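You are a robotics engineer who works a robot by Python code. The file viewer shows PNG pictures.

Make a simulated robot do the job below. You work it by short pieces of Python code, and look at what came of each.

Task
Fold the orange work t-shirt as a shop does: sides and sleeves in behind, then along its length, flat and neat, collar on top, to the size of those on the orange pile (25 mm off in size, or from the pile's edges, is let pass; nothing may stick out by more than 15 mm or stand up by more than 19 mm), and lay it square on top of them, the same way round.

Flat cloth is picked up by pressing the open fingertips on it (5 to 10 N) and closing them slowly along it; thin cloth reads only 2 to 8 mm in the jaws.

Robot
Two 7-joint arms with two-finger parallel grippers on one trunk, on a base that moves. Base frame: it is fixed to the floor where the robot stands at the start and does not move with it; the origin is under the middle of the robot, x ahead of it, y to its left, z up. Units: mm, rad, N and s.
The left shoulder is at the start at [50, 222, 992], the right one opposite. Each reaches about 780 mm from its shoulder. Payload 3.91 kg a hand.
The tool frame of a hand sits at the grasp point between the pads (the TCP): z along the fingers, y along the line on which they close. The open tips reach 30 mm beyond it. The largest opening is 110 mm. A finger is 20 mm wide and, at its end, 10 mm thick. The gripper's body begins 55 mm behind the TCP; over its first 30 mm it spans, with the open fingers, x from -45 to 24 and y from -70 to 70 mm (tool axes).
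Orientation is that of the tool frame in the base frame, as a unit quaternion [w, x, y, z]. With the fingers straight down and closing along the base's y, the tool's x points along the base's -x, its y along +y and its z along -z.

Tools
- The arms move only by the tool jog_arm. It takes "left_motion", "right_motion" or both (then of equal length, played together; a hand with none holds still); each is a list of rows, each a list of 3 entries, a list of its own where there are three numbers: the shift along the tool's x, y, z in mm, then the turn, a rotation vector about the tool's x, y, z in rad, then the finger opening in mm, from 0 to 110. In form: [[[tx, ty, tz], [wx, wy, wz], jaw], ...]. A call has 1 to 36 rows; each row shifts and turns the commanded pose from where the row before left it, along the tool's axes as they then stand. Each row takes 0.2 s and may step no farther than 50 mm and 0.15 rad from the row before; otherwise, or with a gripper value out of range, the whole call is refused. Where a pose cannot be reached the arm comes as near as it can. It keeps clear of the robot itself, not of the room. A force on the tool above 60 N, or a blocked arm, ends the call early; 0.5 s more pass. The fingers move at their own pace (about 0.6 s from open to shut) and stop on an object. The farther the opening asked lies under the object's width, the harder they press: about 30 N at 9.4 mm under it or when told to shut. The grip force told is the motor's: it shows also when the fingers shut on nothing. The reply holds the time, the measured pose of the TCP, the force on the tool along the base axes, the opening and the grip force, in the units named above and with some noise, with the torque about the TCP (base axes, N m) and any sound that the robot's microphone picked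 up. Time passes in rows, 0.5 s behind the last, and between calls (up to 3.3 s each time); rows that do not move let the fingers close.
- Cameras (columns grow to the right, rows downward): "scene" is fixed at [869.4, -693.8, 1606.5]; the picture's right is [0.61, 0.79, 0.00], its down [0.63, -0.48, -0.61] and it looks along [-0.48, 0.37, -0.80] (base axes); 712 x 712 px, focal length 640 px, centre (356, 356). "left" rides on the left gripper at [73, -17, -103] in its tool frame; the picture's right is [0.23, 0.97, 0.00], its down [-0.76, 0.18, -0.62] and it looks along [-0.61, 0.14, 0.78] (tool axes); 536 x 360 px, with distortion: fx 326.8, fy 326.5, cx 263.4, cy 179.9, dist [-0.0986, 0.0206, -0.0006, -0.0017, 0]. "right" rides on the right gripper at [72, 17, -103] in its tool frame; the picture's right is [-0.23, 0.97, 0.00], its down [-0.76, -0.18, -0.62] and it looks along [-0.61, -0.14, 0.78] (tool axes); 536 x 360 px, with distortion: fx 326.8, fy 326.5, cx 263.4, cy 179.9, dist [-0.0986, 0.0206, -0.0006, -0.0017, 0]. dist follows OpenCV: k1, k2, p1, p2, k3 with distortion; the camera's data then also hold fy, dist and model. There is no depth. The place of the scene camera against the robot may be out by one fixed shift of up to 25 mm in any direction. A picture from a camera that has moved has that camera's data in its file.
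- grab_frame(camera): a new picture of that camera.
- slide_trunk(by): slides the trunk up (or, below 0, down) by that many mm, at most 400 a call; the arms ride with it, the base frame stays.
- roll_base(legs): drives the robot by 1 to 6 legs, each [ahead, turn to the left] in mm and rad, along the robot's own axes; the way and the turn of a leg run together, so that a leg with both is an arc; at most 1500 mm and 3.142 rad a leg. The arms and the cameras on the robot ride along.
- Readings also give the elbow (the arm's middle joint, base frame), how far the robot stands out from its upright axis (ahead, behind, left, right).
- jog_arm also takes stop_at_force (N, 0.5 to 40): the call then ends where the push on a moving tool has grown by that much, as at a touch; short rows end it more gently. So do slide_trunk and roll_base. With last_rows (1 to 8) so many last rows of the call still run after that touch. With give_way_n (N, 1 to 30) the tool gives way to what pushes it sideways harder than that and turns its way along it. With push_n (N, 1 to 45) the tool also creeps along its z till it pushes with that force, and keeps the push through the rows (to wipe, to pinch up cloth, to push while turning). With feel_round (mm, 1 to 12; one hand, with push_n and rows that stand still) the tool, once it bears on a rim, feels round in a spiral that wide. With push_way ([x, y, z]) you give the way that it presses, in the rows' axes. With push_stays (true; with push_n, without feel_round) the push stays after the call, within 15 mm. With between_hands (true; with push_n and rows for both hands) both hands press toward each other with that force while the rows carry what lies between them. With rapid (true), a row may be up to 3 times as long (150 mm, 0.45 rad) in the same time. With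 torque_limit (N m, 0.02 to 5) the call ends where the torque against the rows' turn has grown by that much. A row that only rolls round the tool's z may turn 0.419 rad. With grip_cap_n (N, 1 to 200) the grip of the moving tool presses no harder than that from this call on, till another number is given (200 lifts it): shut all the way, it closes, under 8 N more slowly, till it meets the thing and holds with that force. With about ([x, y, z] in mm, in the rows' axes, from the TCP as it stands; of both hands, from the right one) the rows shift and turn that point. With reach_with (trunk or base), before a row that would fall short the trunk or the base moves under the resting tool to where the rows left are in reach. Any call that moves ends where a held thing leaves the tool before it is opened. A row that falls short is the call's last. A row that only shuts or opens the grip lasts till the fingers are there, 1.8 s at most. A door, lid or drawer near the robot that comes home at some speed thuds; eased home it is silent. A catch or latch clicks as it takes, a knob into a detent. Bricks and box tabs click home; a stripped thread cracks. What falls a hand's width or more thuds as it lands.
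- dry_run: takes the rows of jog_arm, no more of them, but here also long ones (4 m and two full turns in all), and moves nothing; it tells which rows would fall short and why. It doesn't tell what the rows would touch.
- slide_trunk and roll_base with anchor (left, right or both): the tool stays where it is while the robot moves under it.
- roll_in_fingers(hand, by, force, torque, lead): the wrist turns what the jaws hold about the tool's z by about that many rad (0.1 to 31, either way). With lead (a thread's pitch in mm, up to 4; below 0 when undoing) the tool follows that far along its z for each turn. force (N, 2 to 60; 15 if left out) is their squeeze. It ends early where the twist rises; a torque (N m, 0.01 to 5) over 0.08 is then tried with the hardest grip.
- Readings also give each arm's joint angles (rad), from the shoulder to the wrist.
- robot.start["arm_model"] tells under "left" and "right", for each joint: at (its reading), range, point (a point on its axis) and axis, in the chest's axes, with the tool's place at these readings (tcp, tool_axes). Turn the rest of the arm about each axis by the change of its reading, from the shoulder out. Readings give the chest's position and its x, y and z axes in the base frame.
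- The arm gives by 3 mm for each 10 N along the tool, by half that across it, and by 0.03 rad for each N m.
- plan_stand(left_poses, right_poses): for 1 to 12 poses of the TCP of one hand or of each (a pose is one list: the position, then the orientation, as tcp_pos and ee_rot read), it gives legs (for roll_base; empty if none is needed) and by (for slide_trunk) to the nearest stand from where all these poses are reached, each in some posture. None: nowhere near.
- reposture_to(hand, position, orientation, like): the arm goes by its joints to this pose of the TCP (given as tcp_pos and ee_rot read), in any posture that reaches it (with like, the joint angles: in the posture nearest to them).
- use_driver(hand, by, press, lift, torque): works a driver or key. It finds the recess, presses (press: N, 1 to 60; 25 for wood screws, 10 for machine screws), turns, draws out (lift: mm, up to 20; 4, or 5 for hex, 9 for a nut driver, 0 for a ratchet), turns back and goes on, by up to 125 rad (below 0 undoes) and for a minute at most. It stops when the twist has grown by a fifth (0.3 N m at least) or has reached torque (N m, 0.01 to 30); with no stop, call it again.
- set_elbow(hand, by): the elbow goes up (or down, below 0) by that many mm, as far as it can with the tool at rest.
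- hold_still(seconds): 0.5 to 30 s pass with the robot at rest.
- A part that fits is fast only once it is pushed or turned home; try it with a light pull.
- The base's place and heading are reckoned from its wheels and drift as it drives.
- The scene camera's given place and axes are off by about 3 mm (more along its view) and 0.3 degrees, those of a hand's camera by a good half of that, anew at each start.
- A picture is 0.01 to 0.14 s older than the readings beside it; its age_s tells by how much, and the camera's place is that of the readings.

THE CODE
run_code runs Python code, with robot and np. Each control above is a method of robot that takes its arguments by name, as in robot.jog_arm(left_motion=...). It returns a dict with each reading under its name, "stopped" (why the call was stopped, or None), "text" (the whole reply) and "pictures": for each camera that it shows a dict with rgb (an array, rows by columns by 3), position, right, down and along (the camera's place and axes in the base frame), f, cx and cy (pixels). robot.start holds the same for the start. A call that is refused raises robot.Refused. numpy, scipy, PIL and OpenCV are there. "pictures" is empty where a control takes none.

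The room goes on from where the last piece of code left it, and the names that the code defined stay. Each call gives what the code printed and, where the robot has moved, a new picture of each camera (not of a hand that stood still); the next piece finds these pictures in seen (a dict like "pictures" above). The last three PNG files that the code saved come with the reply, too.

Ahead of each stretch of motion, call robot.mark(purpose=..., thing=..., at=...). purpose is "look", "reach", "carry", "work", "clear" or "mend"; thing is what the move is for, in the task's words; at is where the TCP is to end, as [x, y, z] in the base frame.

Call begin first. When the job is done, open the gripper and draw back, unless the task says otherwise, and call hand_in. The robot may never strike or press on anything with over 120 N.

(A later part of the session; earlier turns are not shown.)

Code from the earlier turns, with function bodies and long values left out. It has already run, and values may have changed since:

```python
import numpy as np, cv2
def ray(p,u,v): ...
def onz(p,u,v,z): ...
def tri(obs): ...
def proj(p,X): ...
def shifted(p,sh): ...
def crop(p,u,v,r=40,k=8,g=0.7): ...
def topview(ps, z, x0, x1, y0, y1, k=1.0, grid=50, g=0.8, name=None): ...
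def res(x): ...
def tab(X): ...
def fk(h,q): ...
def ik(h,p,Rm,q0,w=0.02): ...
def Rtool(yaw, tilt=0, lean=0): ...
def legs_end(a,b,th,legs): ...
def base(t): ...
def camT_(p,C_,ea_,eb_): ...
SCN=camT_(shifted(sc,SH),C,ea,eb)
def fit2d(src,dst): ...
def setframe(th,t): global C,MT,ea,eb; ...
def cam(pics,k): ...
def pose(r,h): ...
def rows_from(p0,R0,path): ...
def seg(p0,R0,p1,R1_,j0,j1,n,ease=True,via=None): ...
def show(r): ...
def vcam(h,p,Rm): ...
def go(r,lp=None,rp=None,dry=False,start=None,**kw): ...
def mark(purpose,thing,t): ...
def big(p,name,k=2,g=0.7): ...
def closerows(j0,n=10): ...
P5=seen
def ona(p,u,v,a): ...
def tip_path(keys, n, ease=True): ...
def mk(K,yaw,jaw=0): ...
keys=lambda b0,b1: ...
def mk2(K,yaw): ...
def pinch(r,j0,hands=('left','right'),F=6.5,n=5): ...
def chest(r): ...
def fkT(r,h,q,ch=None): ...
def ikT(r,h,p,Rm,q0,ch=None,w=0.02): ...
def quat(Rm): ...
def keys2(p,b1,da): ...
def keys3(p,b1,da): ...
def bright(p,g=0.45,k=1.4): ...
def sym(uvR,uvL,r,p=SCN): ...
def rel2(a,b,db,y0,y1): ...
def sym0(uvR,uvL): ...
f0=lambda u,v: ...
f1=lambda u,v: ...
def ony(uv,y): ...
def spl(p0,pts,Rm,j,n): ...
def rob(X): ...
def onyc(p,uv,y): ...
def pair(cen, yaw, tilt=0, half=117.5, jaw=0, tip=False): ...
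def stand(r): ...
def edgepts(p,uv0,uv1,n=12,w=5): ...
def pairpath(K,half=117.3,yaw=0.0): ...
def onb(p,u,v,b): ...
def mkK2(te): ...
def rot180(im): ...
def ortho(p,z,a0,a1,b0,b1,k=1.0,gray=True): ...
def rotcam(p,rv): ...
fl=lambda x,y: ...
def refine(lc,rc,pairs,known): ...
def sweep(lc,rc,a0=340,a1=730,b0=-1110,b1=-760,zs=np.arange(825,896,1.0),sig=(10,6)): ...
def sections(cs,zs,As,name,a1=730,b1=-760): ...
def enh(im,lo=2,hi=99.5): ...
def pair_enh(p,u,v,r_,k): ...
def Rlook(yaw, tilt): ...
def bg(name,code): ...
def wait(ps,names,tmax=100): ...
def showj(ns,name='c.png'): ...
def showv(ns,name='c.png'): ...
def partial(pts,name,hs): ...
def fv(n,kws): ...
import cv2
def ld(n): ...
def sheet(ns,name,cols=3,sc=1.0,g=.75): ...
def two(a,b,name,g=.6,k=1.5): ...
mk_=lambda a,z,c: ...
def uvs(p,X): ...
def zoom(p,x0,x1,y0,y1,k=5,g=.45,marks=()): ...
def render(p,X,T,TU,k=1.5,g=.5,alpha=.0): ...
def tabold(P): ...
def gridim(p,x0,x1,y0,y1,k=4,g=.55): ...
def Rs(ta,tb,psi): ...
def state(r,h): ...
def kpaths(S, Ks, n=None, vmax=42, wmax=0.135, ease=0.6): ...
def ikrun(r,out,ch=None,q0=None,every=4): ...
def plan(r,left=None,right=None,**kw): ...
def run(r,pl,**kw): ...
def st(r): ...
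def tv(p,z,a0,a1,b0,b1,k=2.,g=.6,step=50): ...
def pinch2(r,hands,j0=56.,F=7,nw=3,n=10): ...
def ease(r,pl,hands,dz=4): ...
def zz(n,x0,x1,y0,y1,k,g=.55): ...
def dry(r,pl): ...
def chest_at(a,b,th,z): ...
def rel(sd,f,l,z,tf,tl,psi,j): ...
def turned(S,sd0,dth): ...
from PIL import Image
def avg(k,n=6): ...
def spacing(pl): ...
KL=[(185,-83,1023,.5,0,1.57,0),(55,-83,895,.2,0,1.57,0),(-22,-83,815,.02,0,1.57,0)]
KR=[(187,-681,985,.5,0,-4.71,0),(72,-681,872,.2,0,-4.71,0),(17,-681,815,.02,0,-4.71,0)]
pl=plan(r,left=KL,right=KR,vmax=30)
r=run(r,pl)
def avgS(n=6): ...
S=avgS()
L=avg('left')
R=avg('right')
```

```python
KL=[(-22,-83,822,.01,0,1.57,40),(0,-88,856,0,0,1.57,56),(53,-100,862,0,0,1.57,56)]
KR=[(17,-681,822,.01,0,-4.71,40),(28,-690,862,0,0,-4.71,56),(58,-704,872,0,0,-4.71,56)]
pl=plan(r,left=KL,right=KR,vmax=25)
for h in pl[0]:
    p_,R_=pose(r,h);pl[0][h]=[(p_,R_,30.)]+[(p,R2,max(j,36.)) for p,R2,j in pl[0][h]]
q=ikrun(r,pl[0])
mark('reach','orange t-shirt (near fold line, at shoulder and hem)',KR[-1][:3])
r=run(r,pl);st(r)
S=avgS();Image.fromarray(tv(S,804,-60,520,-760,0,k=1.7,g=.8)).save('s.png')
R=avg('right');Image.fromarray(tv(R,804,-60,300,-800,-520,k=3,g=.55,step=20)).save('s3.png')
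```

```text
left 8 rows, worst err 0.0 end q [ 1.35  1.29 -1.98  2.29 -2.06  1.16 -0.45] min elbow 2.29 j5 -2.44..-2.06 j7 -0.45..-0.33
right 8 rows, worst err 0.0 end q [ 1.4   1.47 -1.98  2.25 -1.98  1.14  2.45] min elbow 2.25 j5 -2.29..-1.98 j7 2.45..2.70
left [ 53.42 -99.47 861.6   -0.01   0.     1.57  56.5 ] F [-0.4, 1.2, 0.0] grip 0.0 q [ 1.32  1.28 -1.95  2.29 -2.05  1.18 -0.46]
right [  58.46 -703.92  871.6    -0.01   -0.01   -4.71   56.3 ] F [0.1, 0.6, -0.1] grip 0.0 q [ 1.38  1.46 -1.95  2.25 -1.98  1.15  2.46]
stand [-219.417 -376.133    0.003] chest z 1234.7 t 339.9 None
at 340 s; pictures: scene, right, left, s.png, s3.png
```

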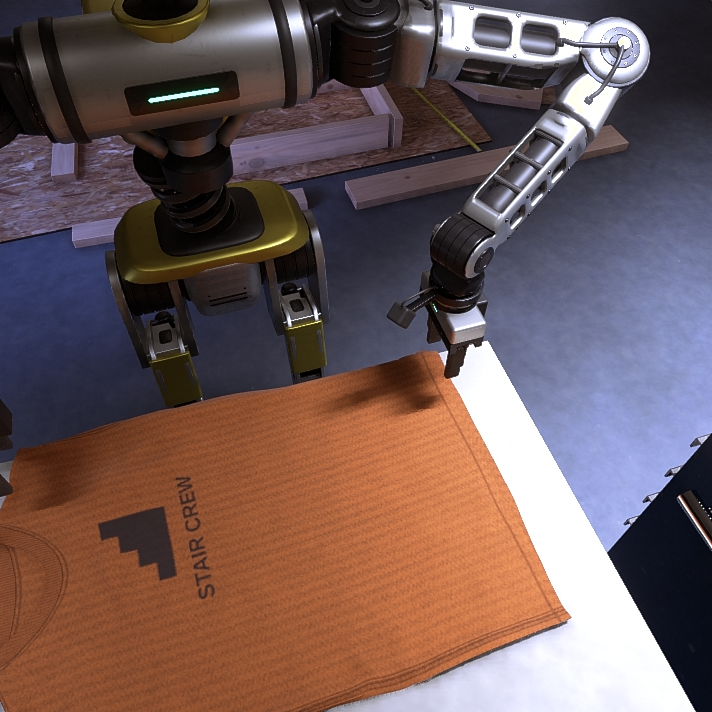

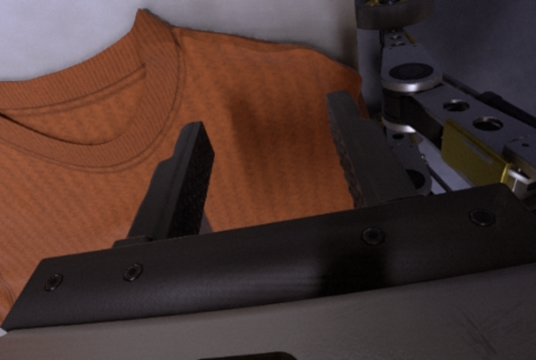

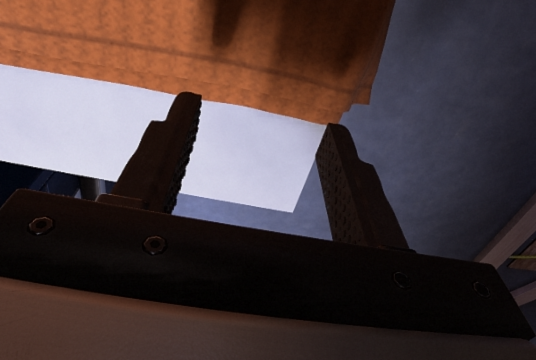

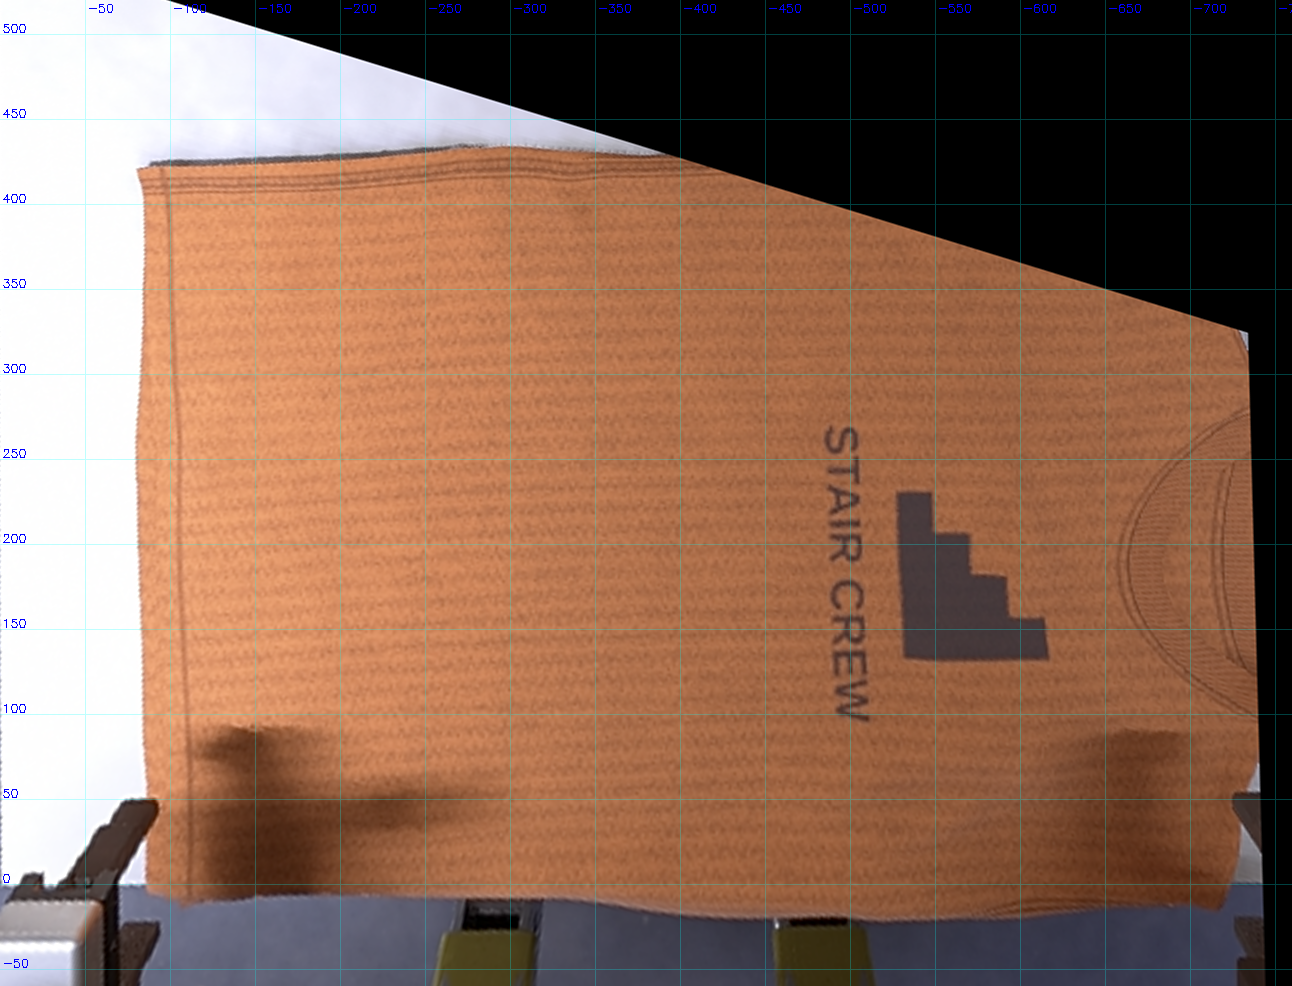

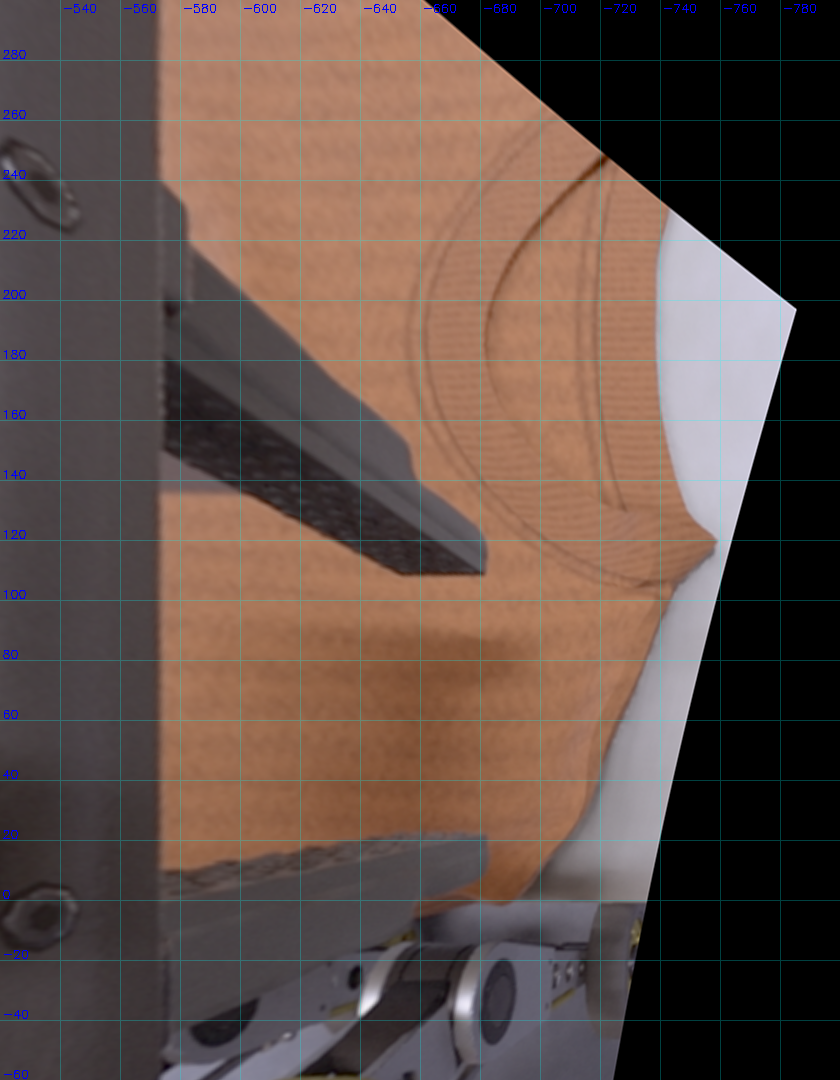

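```python
import linecache,re
L=avg('left');Image.fromarray(tv(L,804,-40,240,-200,0,k=3,g=.55,step=20)).save('s2.png')
ks=sorted([k for k in linecache.cache if re.fullmatch(r'code\d+',k)],key=lambda s:int(s[4:]))
print(len(ks))
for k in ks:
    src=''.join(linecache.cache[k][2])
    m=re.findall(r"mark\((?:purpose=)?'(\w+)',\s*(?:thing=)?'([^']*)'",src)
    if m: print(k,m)
```

```text
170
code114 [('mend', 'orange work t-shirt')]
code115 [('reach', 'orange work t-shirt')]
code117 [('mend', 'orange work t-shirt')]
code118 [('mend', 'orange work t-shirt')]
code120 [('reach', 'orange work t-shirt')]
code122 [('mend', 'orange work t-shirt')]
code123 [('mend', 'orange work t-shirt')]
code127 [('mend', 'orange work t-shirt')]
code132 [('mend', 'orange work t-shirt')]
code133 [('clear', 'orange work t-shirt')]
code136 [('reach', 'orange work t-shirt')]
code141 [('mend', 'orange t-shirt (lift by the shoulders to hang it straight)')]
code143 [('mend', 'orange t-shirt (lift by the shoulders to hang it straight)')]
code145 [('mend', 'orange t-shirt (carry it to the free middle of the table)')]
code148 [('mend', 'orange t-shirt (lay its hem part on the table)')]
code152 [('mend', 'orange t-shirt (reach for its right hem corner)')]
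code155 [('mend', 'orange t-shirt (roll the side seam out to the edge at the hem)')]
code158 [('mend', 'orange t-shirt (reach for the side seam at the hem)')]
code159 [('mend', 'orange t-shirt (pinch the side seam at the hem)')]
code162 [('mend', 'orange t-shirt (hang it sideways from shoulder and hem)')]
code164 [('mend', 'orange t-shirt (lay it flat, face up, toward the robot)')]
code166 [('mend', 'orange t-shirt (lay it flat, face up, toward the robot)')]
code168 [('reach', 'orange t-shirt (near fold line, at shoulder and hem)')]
at 340 s; pictures: s2.png
```

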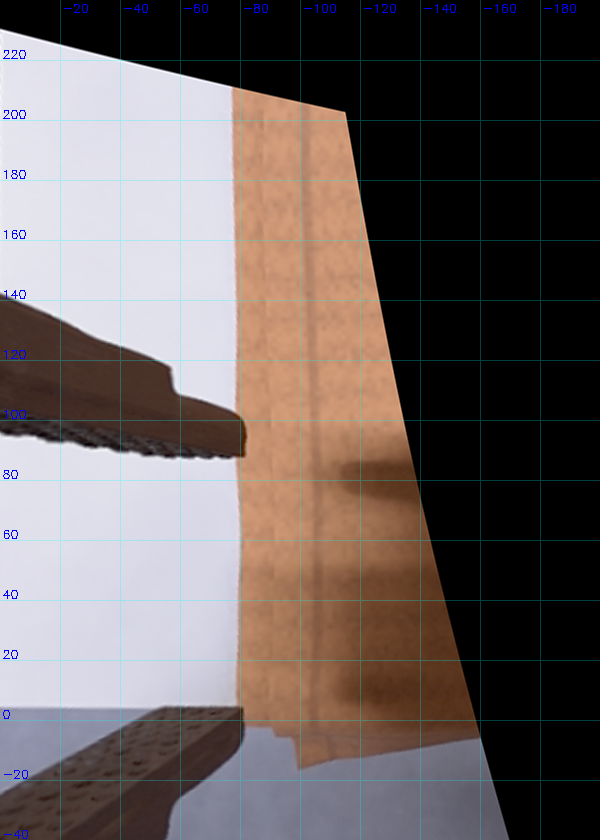

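```python
KL=[(47,-112,835,0,0,1.56,56),(47,-112,807,0,0,1.56,56)]
KR=[(55,-698,840,0,0,-4.72,56),(55,-698,807.5,0,0,-4.72,56)]
pl=plan(r,left=KL,right=KR,vmax=22)
q=ikrun(r,pl[0])
mark('reach','orange t-shirt (near fold line, at shoulder and hem)',(55,-698,832))
r=run(r,pl);st(r)
r=pinch2(r,('left','right'),56.,7,nw=4,n=8)
```

```text
left 4 rows, worst err 0.0 end q [ 1.19  1.17 -2.    2.19 -2.21  1.06 -0.36] min elbow 2.19 j5 -2.21..-2.10 j7 -0.42..-0.36
right 4 rows, worst err 0.0 end q [ 1.24  1.33 -2.03  2.12 -2.12  0.98  2.57] min elbow 2.12 j5 -2.12..-2.01 j7 2.49..2.57
left [  46.62 -111.84  806.6     0.01   -0.      1.56   56.5 ] F [0.1, 1.8, 0.3] grip 0.0 q [ 1.24  1.16 -2.06  2.19 -2.22  1.04 -0.34]
right [  54.7  -698.16  807.      0.01    0.     -4.73   56.3 ] F [0.0, 1.4, -0.4] grip 0.0 q [ 1.28  1.33 -2.09  2.13 -2.13  0.96  2.59]
stand [-219.417 -376.133    0.003] chest z 1234.2 t 341.1 None
left [  47.15 -112.79  801.5     0.     -0.01    1.56    8.1 ] F [0.1, 1.7, 6.8] grip 6.4 q [ 1.22  1.15 -2.05  2.17 -2.22  1.03 -0.35]
right [  55.34 -698.01  802.5     0.01    0.     -4.72    4.1 ] F [0.6, 1.1, 6.7] grip 30.0 q [ 1.27  1.32 -2.08  2.11 -2.13  0.95  2.58]
stand [-219.417 -376.133    0.003] chest z 1234.2 t 350.5 None
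[]
at 351 s; pictures: scene, right, left
```

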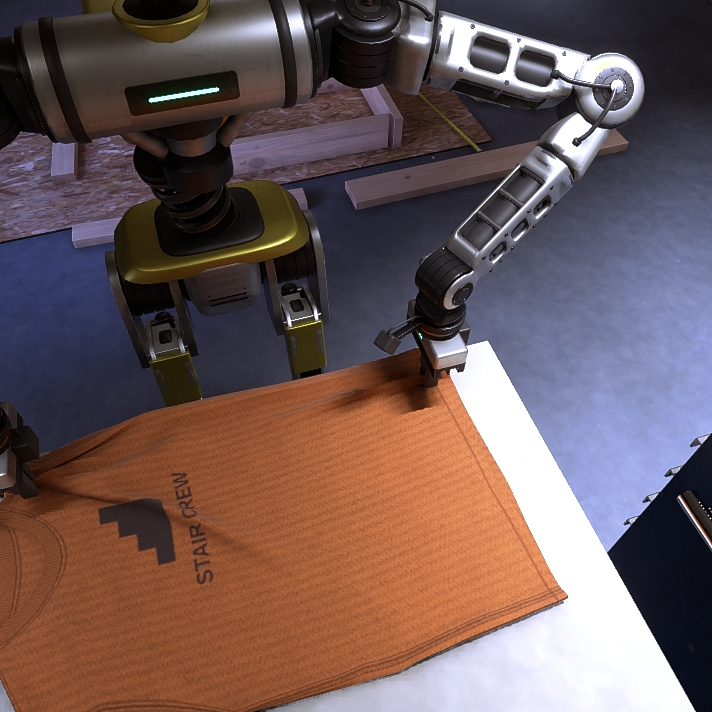

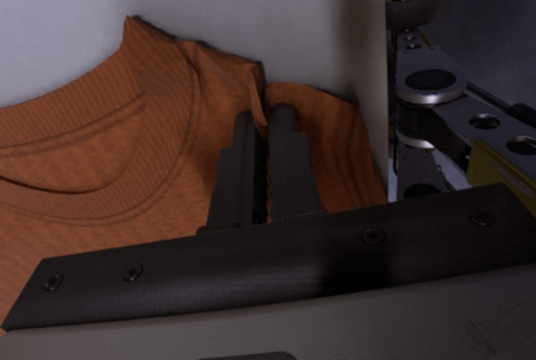

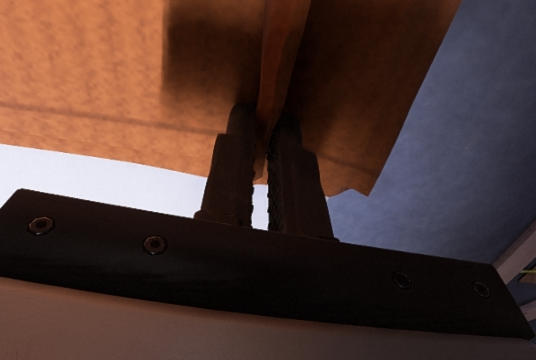

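```python
KL=[(75,-111,850,.03,0,1.56,0),(170,-110,945,.09,0,1.56,0),(286,-109.5,1050,.15,0,1.56,0)]
KR=[(83,-698.5,850,.03,0,-4.72,0),(178,-699,945,.09,0,-4.72,0),(294,-699.5,1050,.15,0,-4.72,0)]
pl=plan(r,left=KL,right=KR,vmax=30)
pl=ease(r,pl,('left','right'))
q=ikrun(r,pl[0]);print(spacing(pl))
mark('work','near side and sleeve of the t-shirt (fold in behind)',(294,-699,1080))
first=({h:v[:4] for h,v in pl[0].items()},pl[1]);rest=({h:v[4:] for h,v in pl[0].items()},pl[1])
r=run(r,first);st(r)
if r['left_finger_gap']<5.5 and r['left_finger_force']>15 and r['right_finger_force']>15:
    r=run(r,rest);st(r)
```

```text
left 18 rows, worst err 0.0 end q [ 1.74  0.9  -1.69  1.64 -1.57  1.46 -0.85] min elbow 1.64 j5 -2.22..-1.57 j7 -0.85..-0.35
right 18 rows, worst err 0.0 end q [ 1.75  1.   -1.72  1.56 -1.55  1.45  2.15] min elbow 1.56 j5 -2.13..-1.55 j7 2.15..2.58
[585, 585, 585, 586, 587, 587, 588, 588, 589, 589, 589, 589, 589, 590, 590, 590, 590, 590]
left [  52.02 -111.76  810.7     0.01   -0.01    1.56    3.5 ] F [-1.0, 0.1, -0.4] grip 27.1 q [ 1.24  1.17 -2.04  2.19 -2.2   1.04 -0.37]
right [  59.73 -698.35  809.8     0.01    0.     -4.72    3.8 ] F [0.4, -0.3, -2.3] grip 29.6 q [ 1.28  1.33 -2.07  2.12 -2.11  0.97  2.57]
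stand [-219.417 -376.133    0.003] chest z 1234.2 t 352.0 None
left [ 286.31 -111.58 1050.32    0.15    0.01    1.56    3.5 ] F [-1.2, 2.0, 1.8] grip 27.0 q [ 1.72  0.89 -1.68  1.64 -1.57  1.47 -0.84]
right [ 294.21 -699.18 1050.35    0.15   -0.     -4.72    3.8 ] F [-0.9, 1.2, -0.9] grip 29.6 q [ 1.73  1.   -1.68  1.57 -1.57  1.46  2.15]
stand [-219.417 -376.133    0.003] chest z 1235.7 t 355.3 None
at 355 s; pictures: scene, right, left
```

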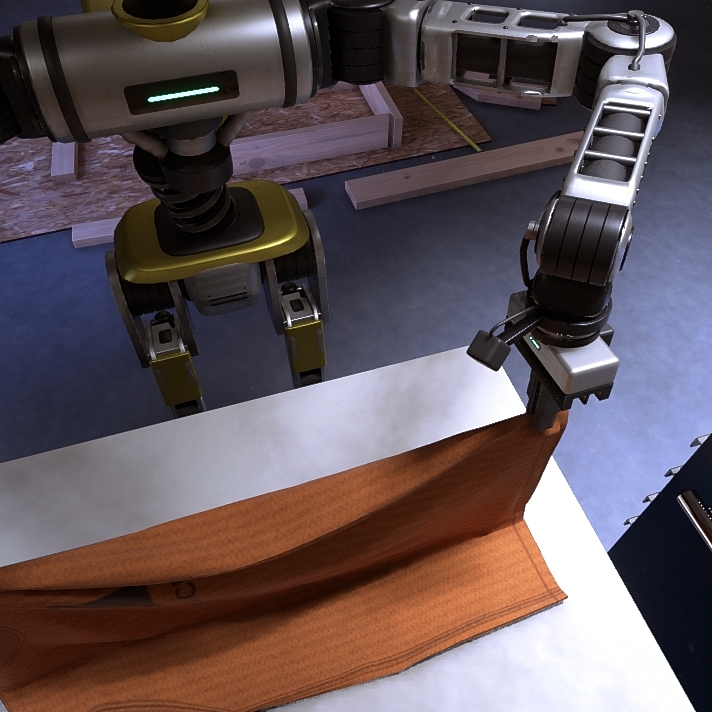

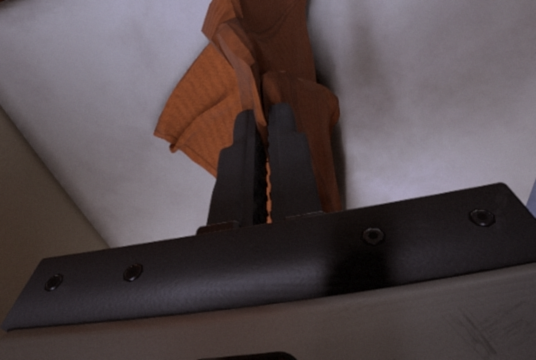

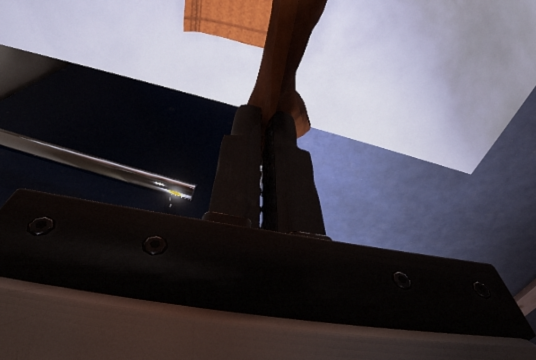

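```python
KL=[(286.3,-106.5,1051,.15,0,1.56,0)];KR=[(294,-702.5,1051,.15,0,-4.72,0)]
pl=plan(r,left=KL,right=KR,n=3)
r=run(r,pl);st(r)
```

```text
left [ 286.39 -106.18 1050.76    0.15    0.      1.56    3.5 ] F [-0.9, -0.3, -1.0] grip 27.2 q [ 1.72  0.91 -1.68  1.64 -1.58  1.47 -0.85]
right [ 293.63 -702.76 1050.65    0.15   -0.     -4.72    3.8 ] F [-1.3, 1.1, -0.5] grip 30.0 q [ 1.73  1.01 -1.68  1.57 -1.57  1.46  2.14]
stand [-219.417 -376.133    0.003] chest z 1235.7 t 357.7 None
at 358 s; pictures: scene, right, left
```

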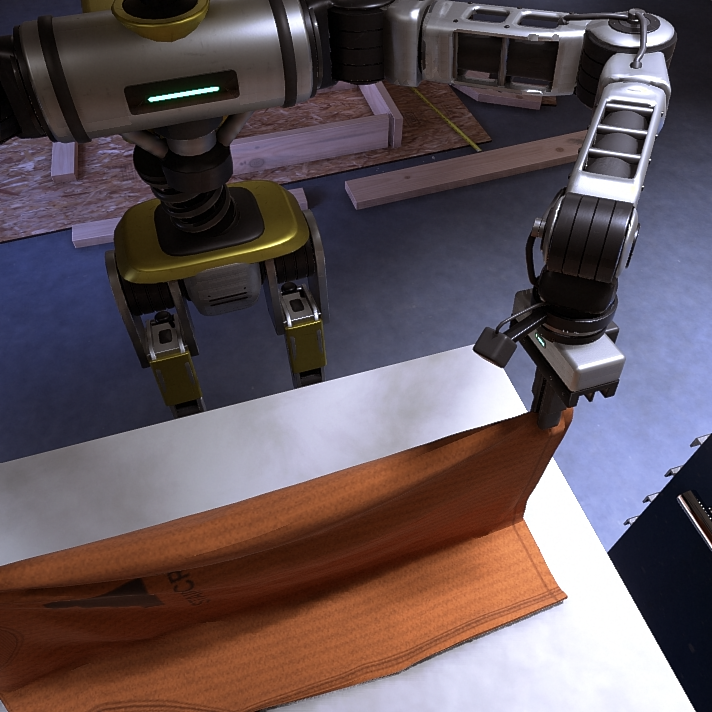

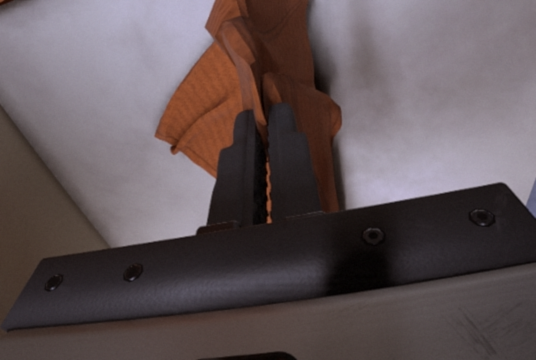

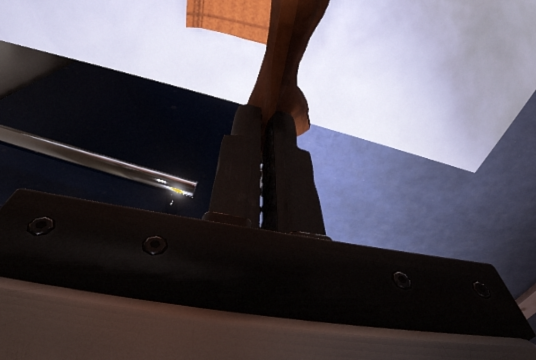

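```python
S=avgS(4);o=cv2.resize(np.clip(255*(S['rgb']/230)**.7,0,255).astype(np.uint8)[360:,:620],None,fx=2,fy=2,interpolation=cv2.INTER_CUBIC)
sl=state(r,'left');sr=state(r,'right')
for dz,col in((0,(0,255,0)),(22,(0,255,255))):
    X=np.array([sl[:3]+(sr[:3]-sl[:3])*t+[-.15*dz,0,dz] for t in np.linspace(0,1,30)]);uv=uvs(S,X)
    cv2.polylines(o,[np.int32((uv-[0,360])*2)],False,col,1)
Image.fromarray(o).save('s.png')
Image.fromarray(cv2.resize(np.clip(255*(np.asarray(P5['scene']['rgb'])/230)**.7,0,255).astype(np.uint8)[300:,:620],None,fx=2,fy=2,interpolation=cv2.INTER_CUBIC)).save('s2.png')
```

```text
at 358 s; pictures: s.png, s2.png
```

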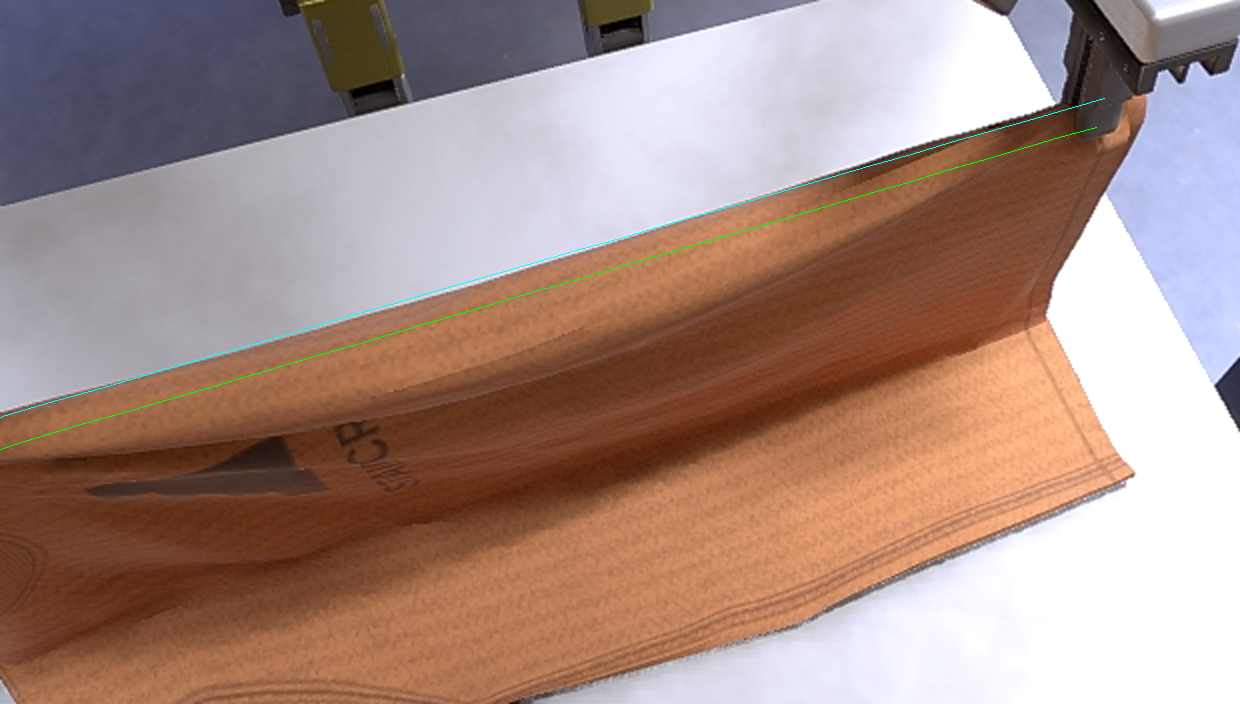

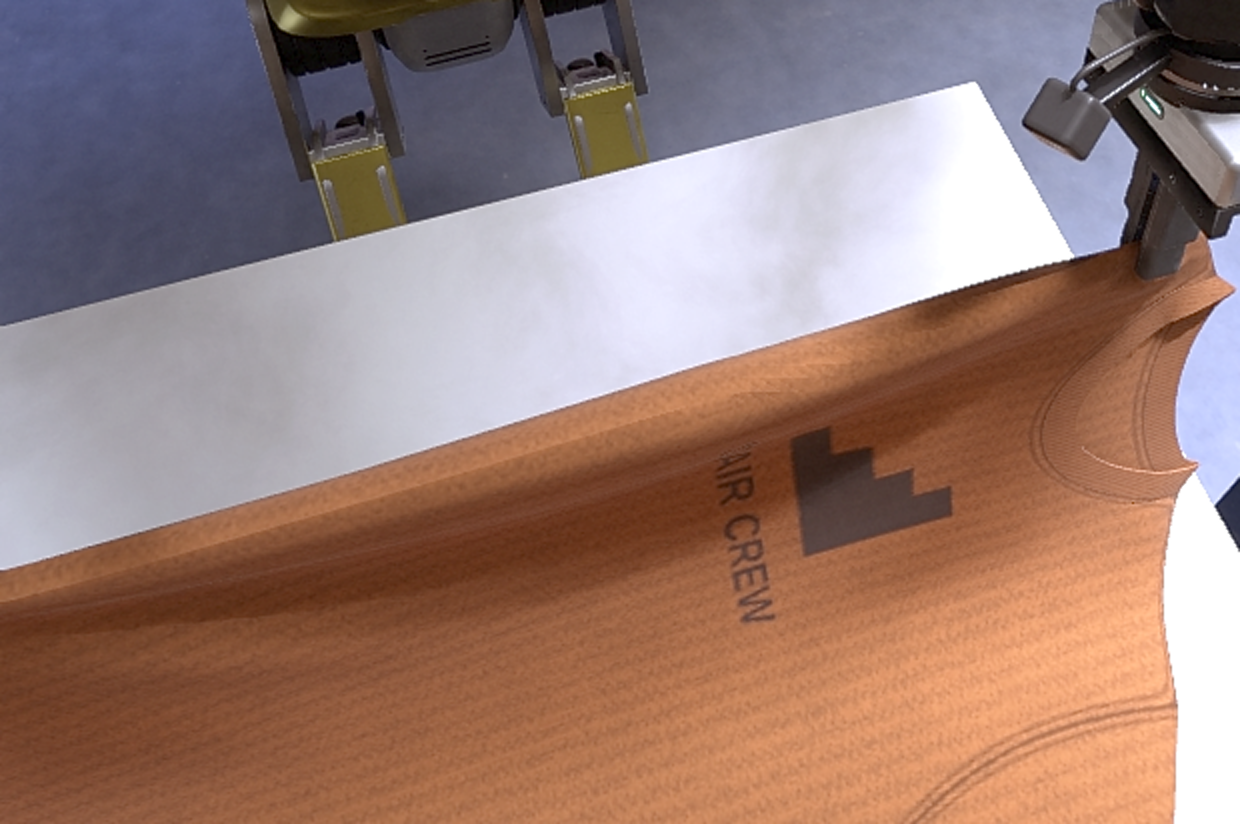

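```python
def K(h,keys,b,da,psi): return [(a+da,bb,802+hh,t,0,psi,0) for (a,hh,t),bb in zip(keys,b)]
keys=[(272,228,.15),(215,166,.16),(152,102,.18)]
KL=K('left',keys,(-105,-104.5,-105),0,1.56);KR=K('right',keys,(-703.5,-704,-703.5),8,-4.72)
pl=plan(r,left=KL,right=KR,vmax=22);q=ikrun(r,pl[0])
mark('work','near side and sleeve of the t-shirt (fold in behind)',(48,-700,838))
r=run(r,pl);st(r)
```

```text
left 12 rows, worst err 0.0 end q [ 1.45  1.19 -1.87  2.16 -2.01  1.17 -0.51] min elbow 1.67 j5 -2.01..-1.59 j7 -0.84..-0.51
right 12 rows, worst err 0.0 end q [ 1.46  1.34 -1.87  2.09 -1.95  1.11  2.43] min elbow 1.59 j5 -1.95..-1.58 j7 2.15..2.43
left [ 151.73 -105.22  903.68    0.18   -0.01    1.56    3.5 ] F [-0.9, 2.3, -0.2] grip 27.3 q [ 1.45  1.2  -1.87  2.16 -2.    1.17 -0.51]
right [ 159.26 -702.21  904.66    0.17    0.     -4.72    3.8 ] F [0.5, 0.7, 0.2] grip 30.5 q [ 1.51  1.34 -1.91  2.09 -1.93  1.11  2.44]
stand [-219.417 -376.133    0.003] chest z 1234.0 t 361.0 None
at 361 s; pictures: scene, right, left
```

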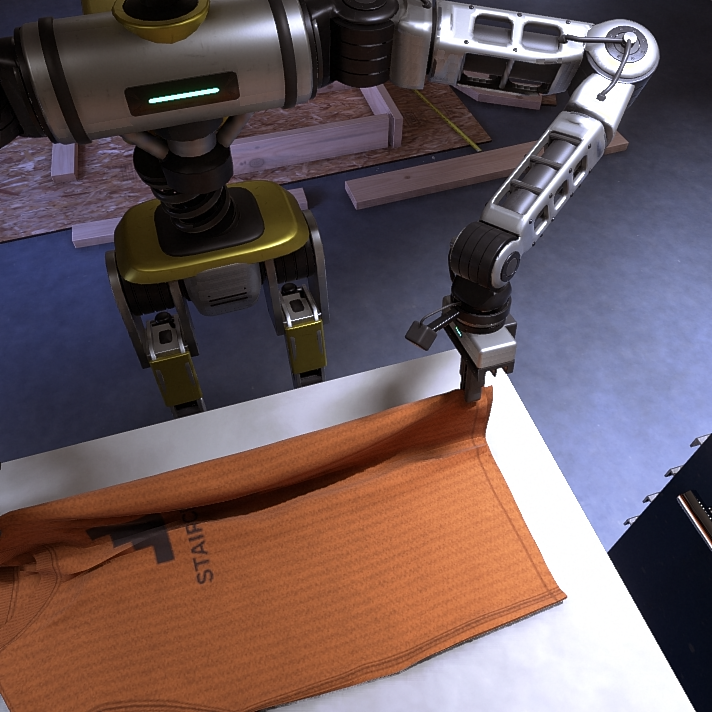

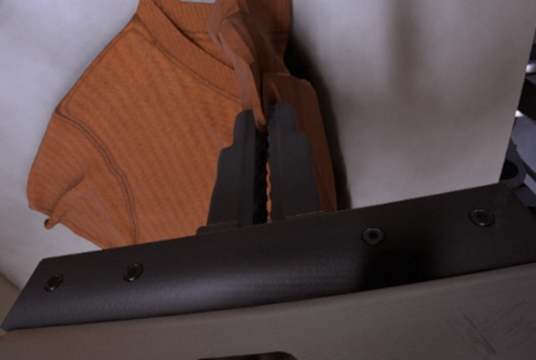

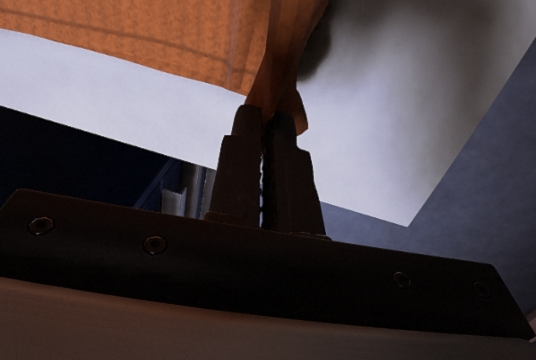

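```python
keys=[(110,64,.21),(72,30,.27),(38,8,.33)]
KL=K('left',keys,(-105.5,-107,-109),0,1.56);KR=K('right',keys,(-703,-702,-700.5),8,-4.72)
pl=plan(r,left=KL,right=KR,vmax=20);q=ikrun(r,pl[0]);dry(r,pl)
r=run(r,pl);st(r)
S=avgS();Image.fromarray(tv(S,806,-60,520,-760,0,k=1.7,g=.8)).save('s.png')
```

```text
left 10 rows, worst err 0.5 end q [ 0.2   1.3  -1.17  2.36 -2.84  1.09 -0.27] min elbow 2.18 j5 -2.84..-2.04 j7 -0.49..-0.05
right 10 rows, worst err 0.0 end q [ 1.14  1.48 -2.15  2.29 -2.82  0.81  2.98] min elbow 2.11 j5 -2.82..-1.96 j7 2.45..2.98
every row is in reach
left [  38.27 -108.07  810.04    0.33   -0.      1.56    3.5 ] F [0.2, 0.4, -1.5] grip 27.1 q [ 0.53  1.32 -1.52  2.36 -2.86  1.06 -0.17]
right [  46.23 -700.53  809.71    0.33   -0.     -4.72    3.8 ] F [1.3, 0.2, -0.3] grip 29.4 q [ 1.1   1.48 -2.11  2.29 -2.81  0.82  2.98]
stand [-219.417 -376.133    0.003] chest z 1233.2 t 364.6 None
at 365 s; pictures: scene, right, left, s.png
```

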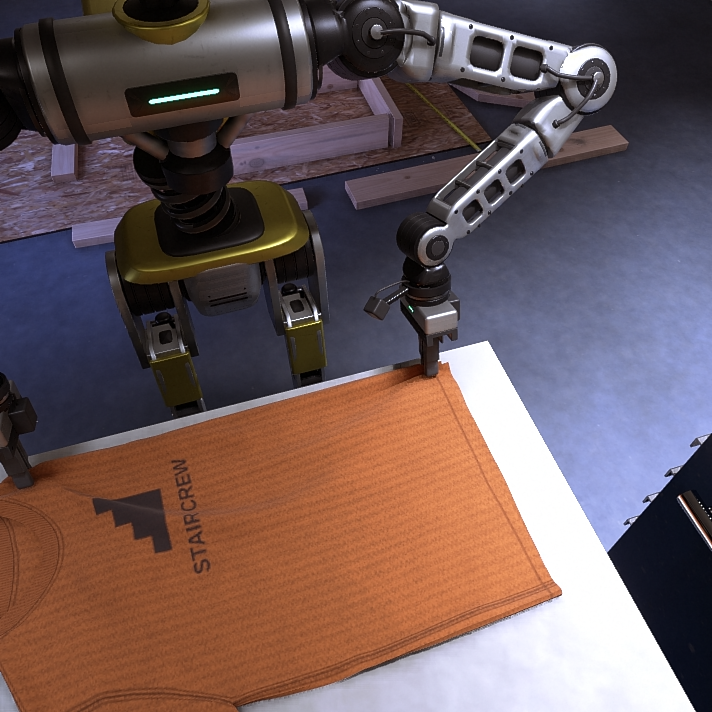

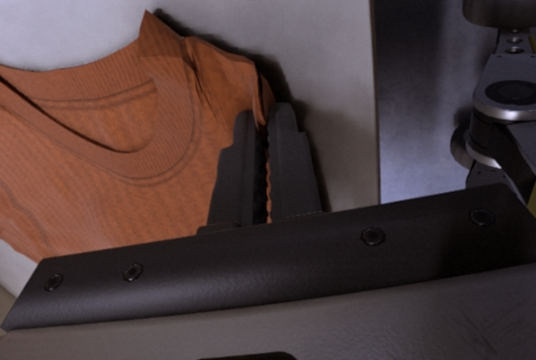

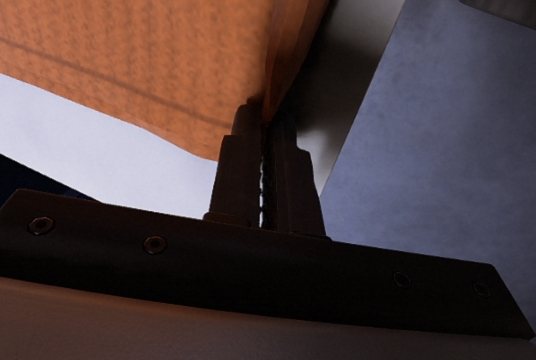

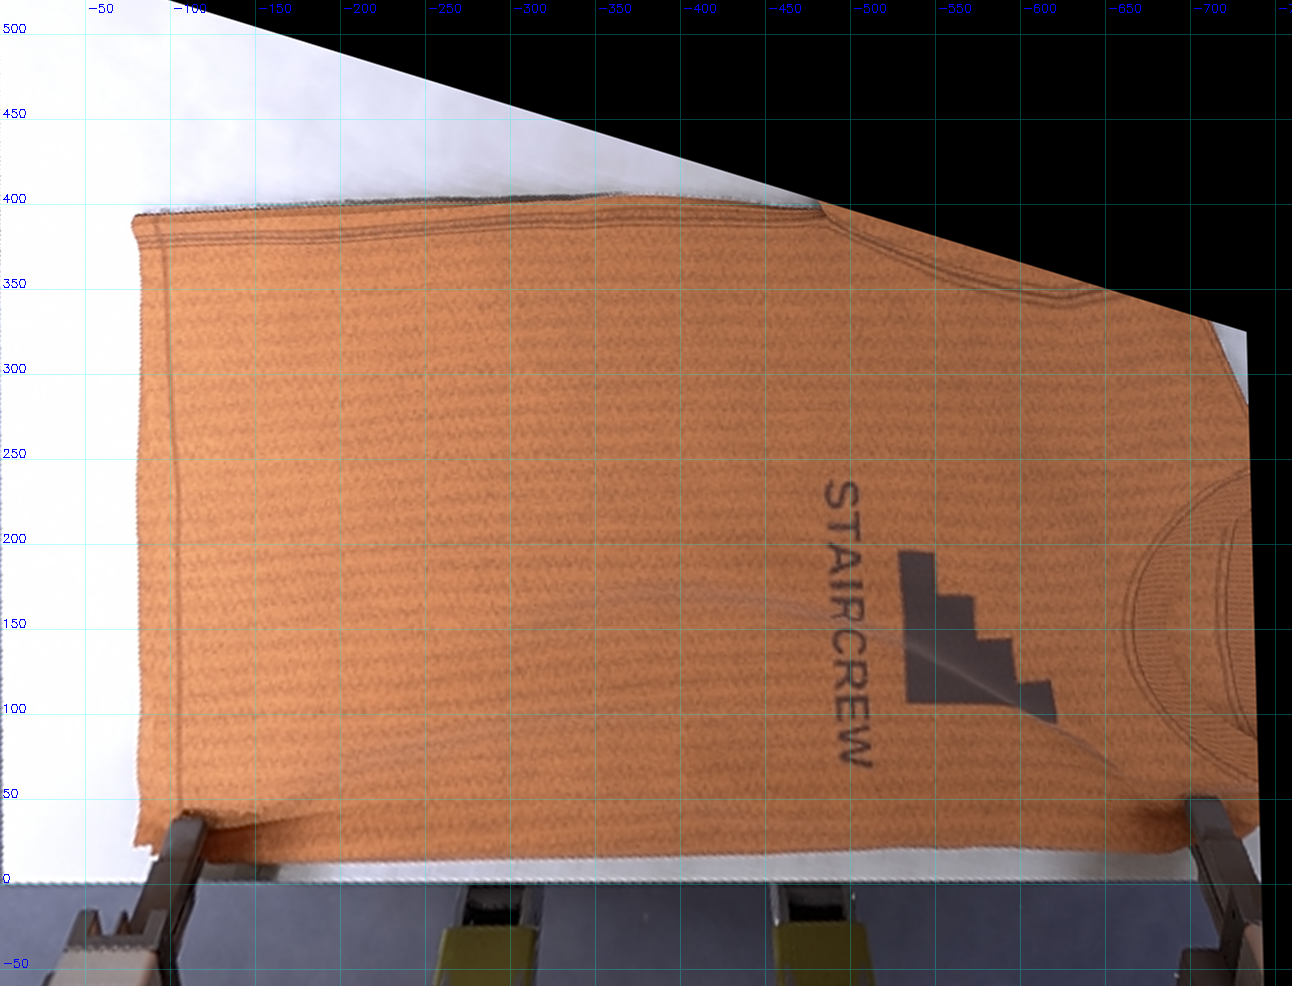

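```python
def relrows(h,a,b,psi,sg,tail):
    K_=[(a-.5*sg,8.5,.32*sg,14),(a-1*sg,10,.29*sg,28),(a-2*sg,12,.25*sg,42),(a-3*sg,16,.2*sg,54),(a-3*sg,26,.13*sg,56)]
    out=[]
    for aa,hh,t,j in K_:
        R_=Rs(t,0,psi);out.append((np.array([aa,b,802+hh])-30*R_[:,2],R_,float(j)))
    return out,np.array([K_[-1][0],b,802+K_[-1][1],K_[-1][2],0,psi,56.])
sl=state(r,'left');sr=state(r,'right')
ol,el=relrows('left',sl[0],sl[1],1.56,1,None);orr,er=relrows('right',sr[0],sr[1],-4.72,1,None)
KL=[(55,-108,862,.05,0,1.56,56),(170,-106,885,0,0,1.57,56),(280,-105,872,0,0,1.57,56)]
KR=[(63,-701,862,.05,0,-4.72,56),(175,-702,890,0,0,-4.71,56),(285,-704,880,0,0,-4.71,56)]
o=kpaths({'left':el,'right':er},{'left':KL,'right':KR},vmax=35)
pl=({'left':ol+o['left'],'right':orr+o['right']},{'left':KL,'right':KR})
q=ikrun(r,pl[0]);dry(r,pl)
mark('reach','orange t-shirt (far fold line, at shoulder and hem)',(285,-704,910))
r=run(r,pl);st(r)
S=avgS();Image.fromarray(tv(S,806,-60,520,-760,0,k=1.7,g=.8)).save('s.png')
R=avg('right');Image.fromarray(tv(R,804,60,560,-800,-460,k=2.4,g=.55,step=20)).save('s3.png')
L=avg('left');Image.fromarray(tv(L,804,140,440,-200,0,k=3,g=.55,step=20)).save('s2.png')
```

```text
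left 16 rows, worst err 0.0 end q [ 1.09  0.76 -1.28  1.39 -1.9   1.45 -0.98] min elbow 1.39 j5 -2.84..-1.90 j7 -0.98..-0.18
right 16 rows, worst err 0.0 end q [ 1.42  0.87 -1.79  1.33 -1.59  1.22  2.05] min elbow 1.33 j5 -2.79..-1.59 j7 2.05..2.95
every row is in reach
left [ 280.09 -106.72  871.9    -0.      0.01    1.57   56.5 ] F [0.7, 1.1, -0.4] grip 0.0 q [ 1.08  0.75 -1.26  1.39 -1.92  1.48 -0.98]
right [ 285.32 -703.6   880.9     0.01   -0.     -4.71   56.8 ] F [-1.1, 1.3, -0.8] grip 0.1 q [ 1.41  0.88 -1.77  1.34 -1.61  1.23  2.06]
stand [-219.417 -376.133    0.003] chest z 1232.5 t 368.6 None
at 369 s; pictures: scene, right, left, s.png, s3.png, s2.png
```

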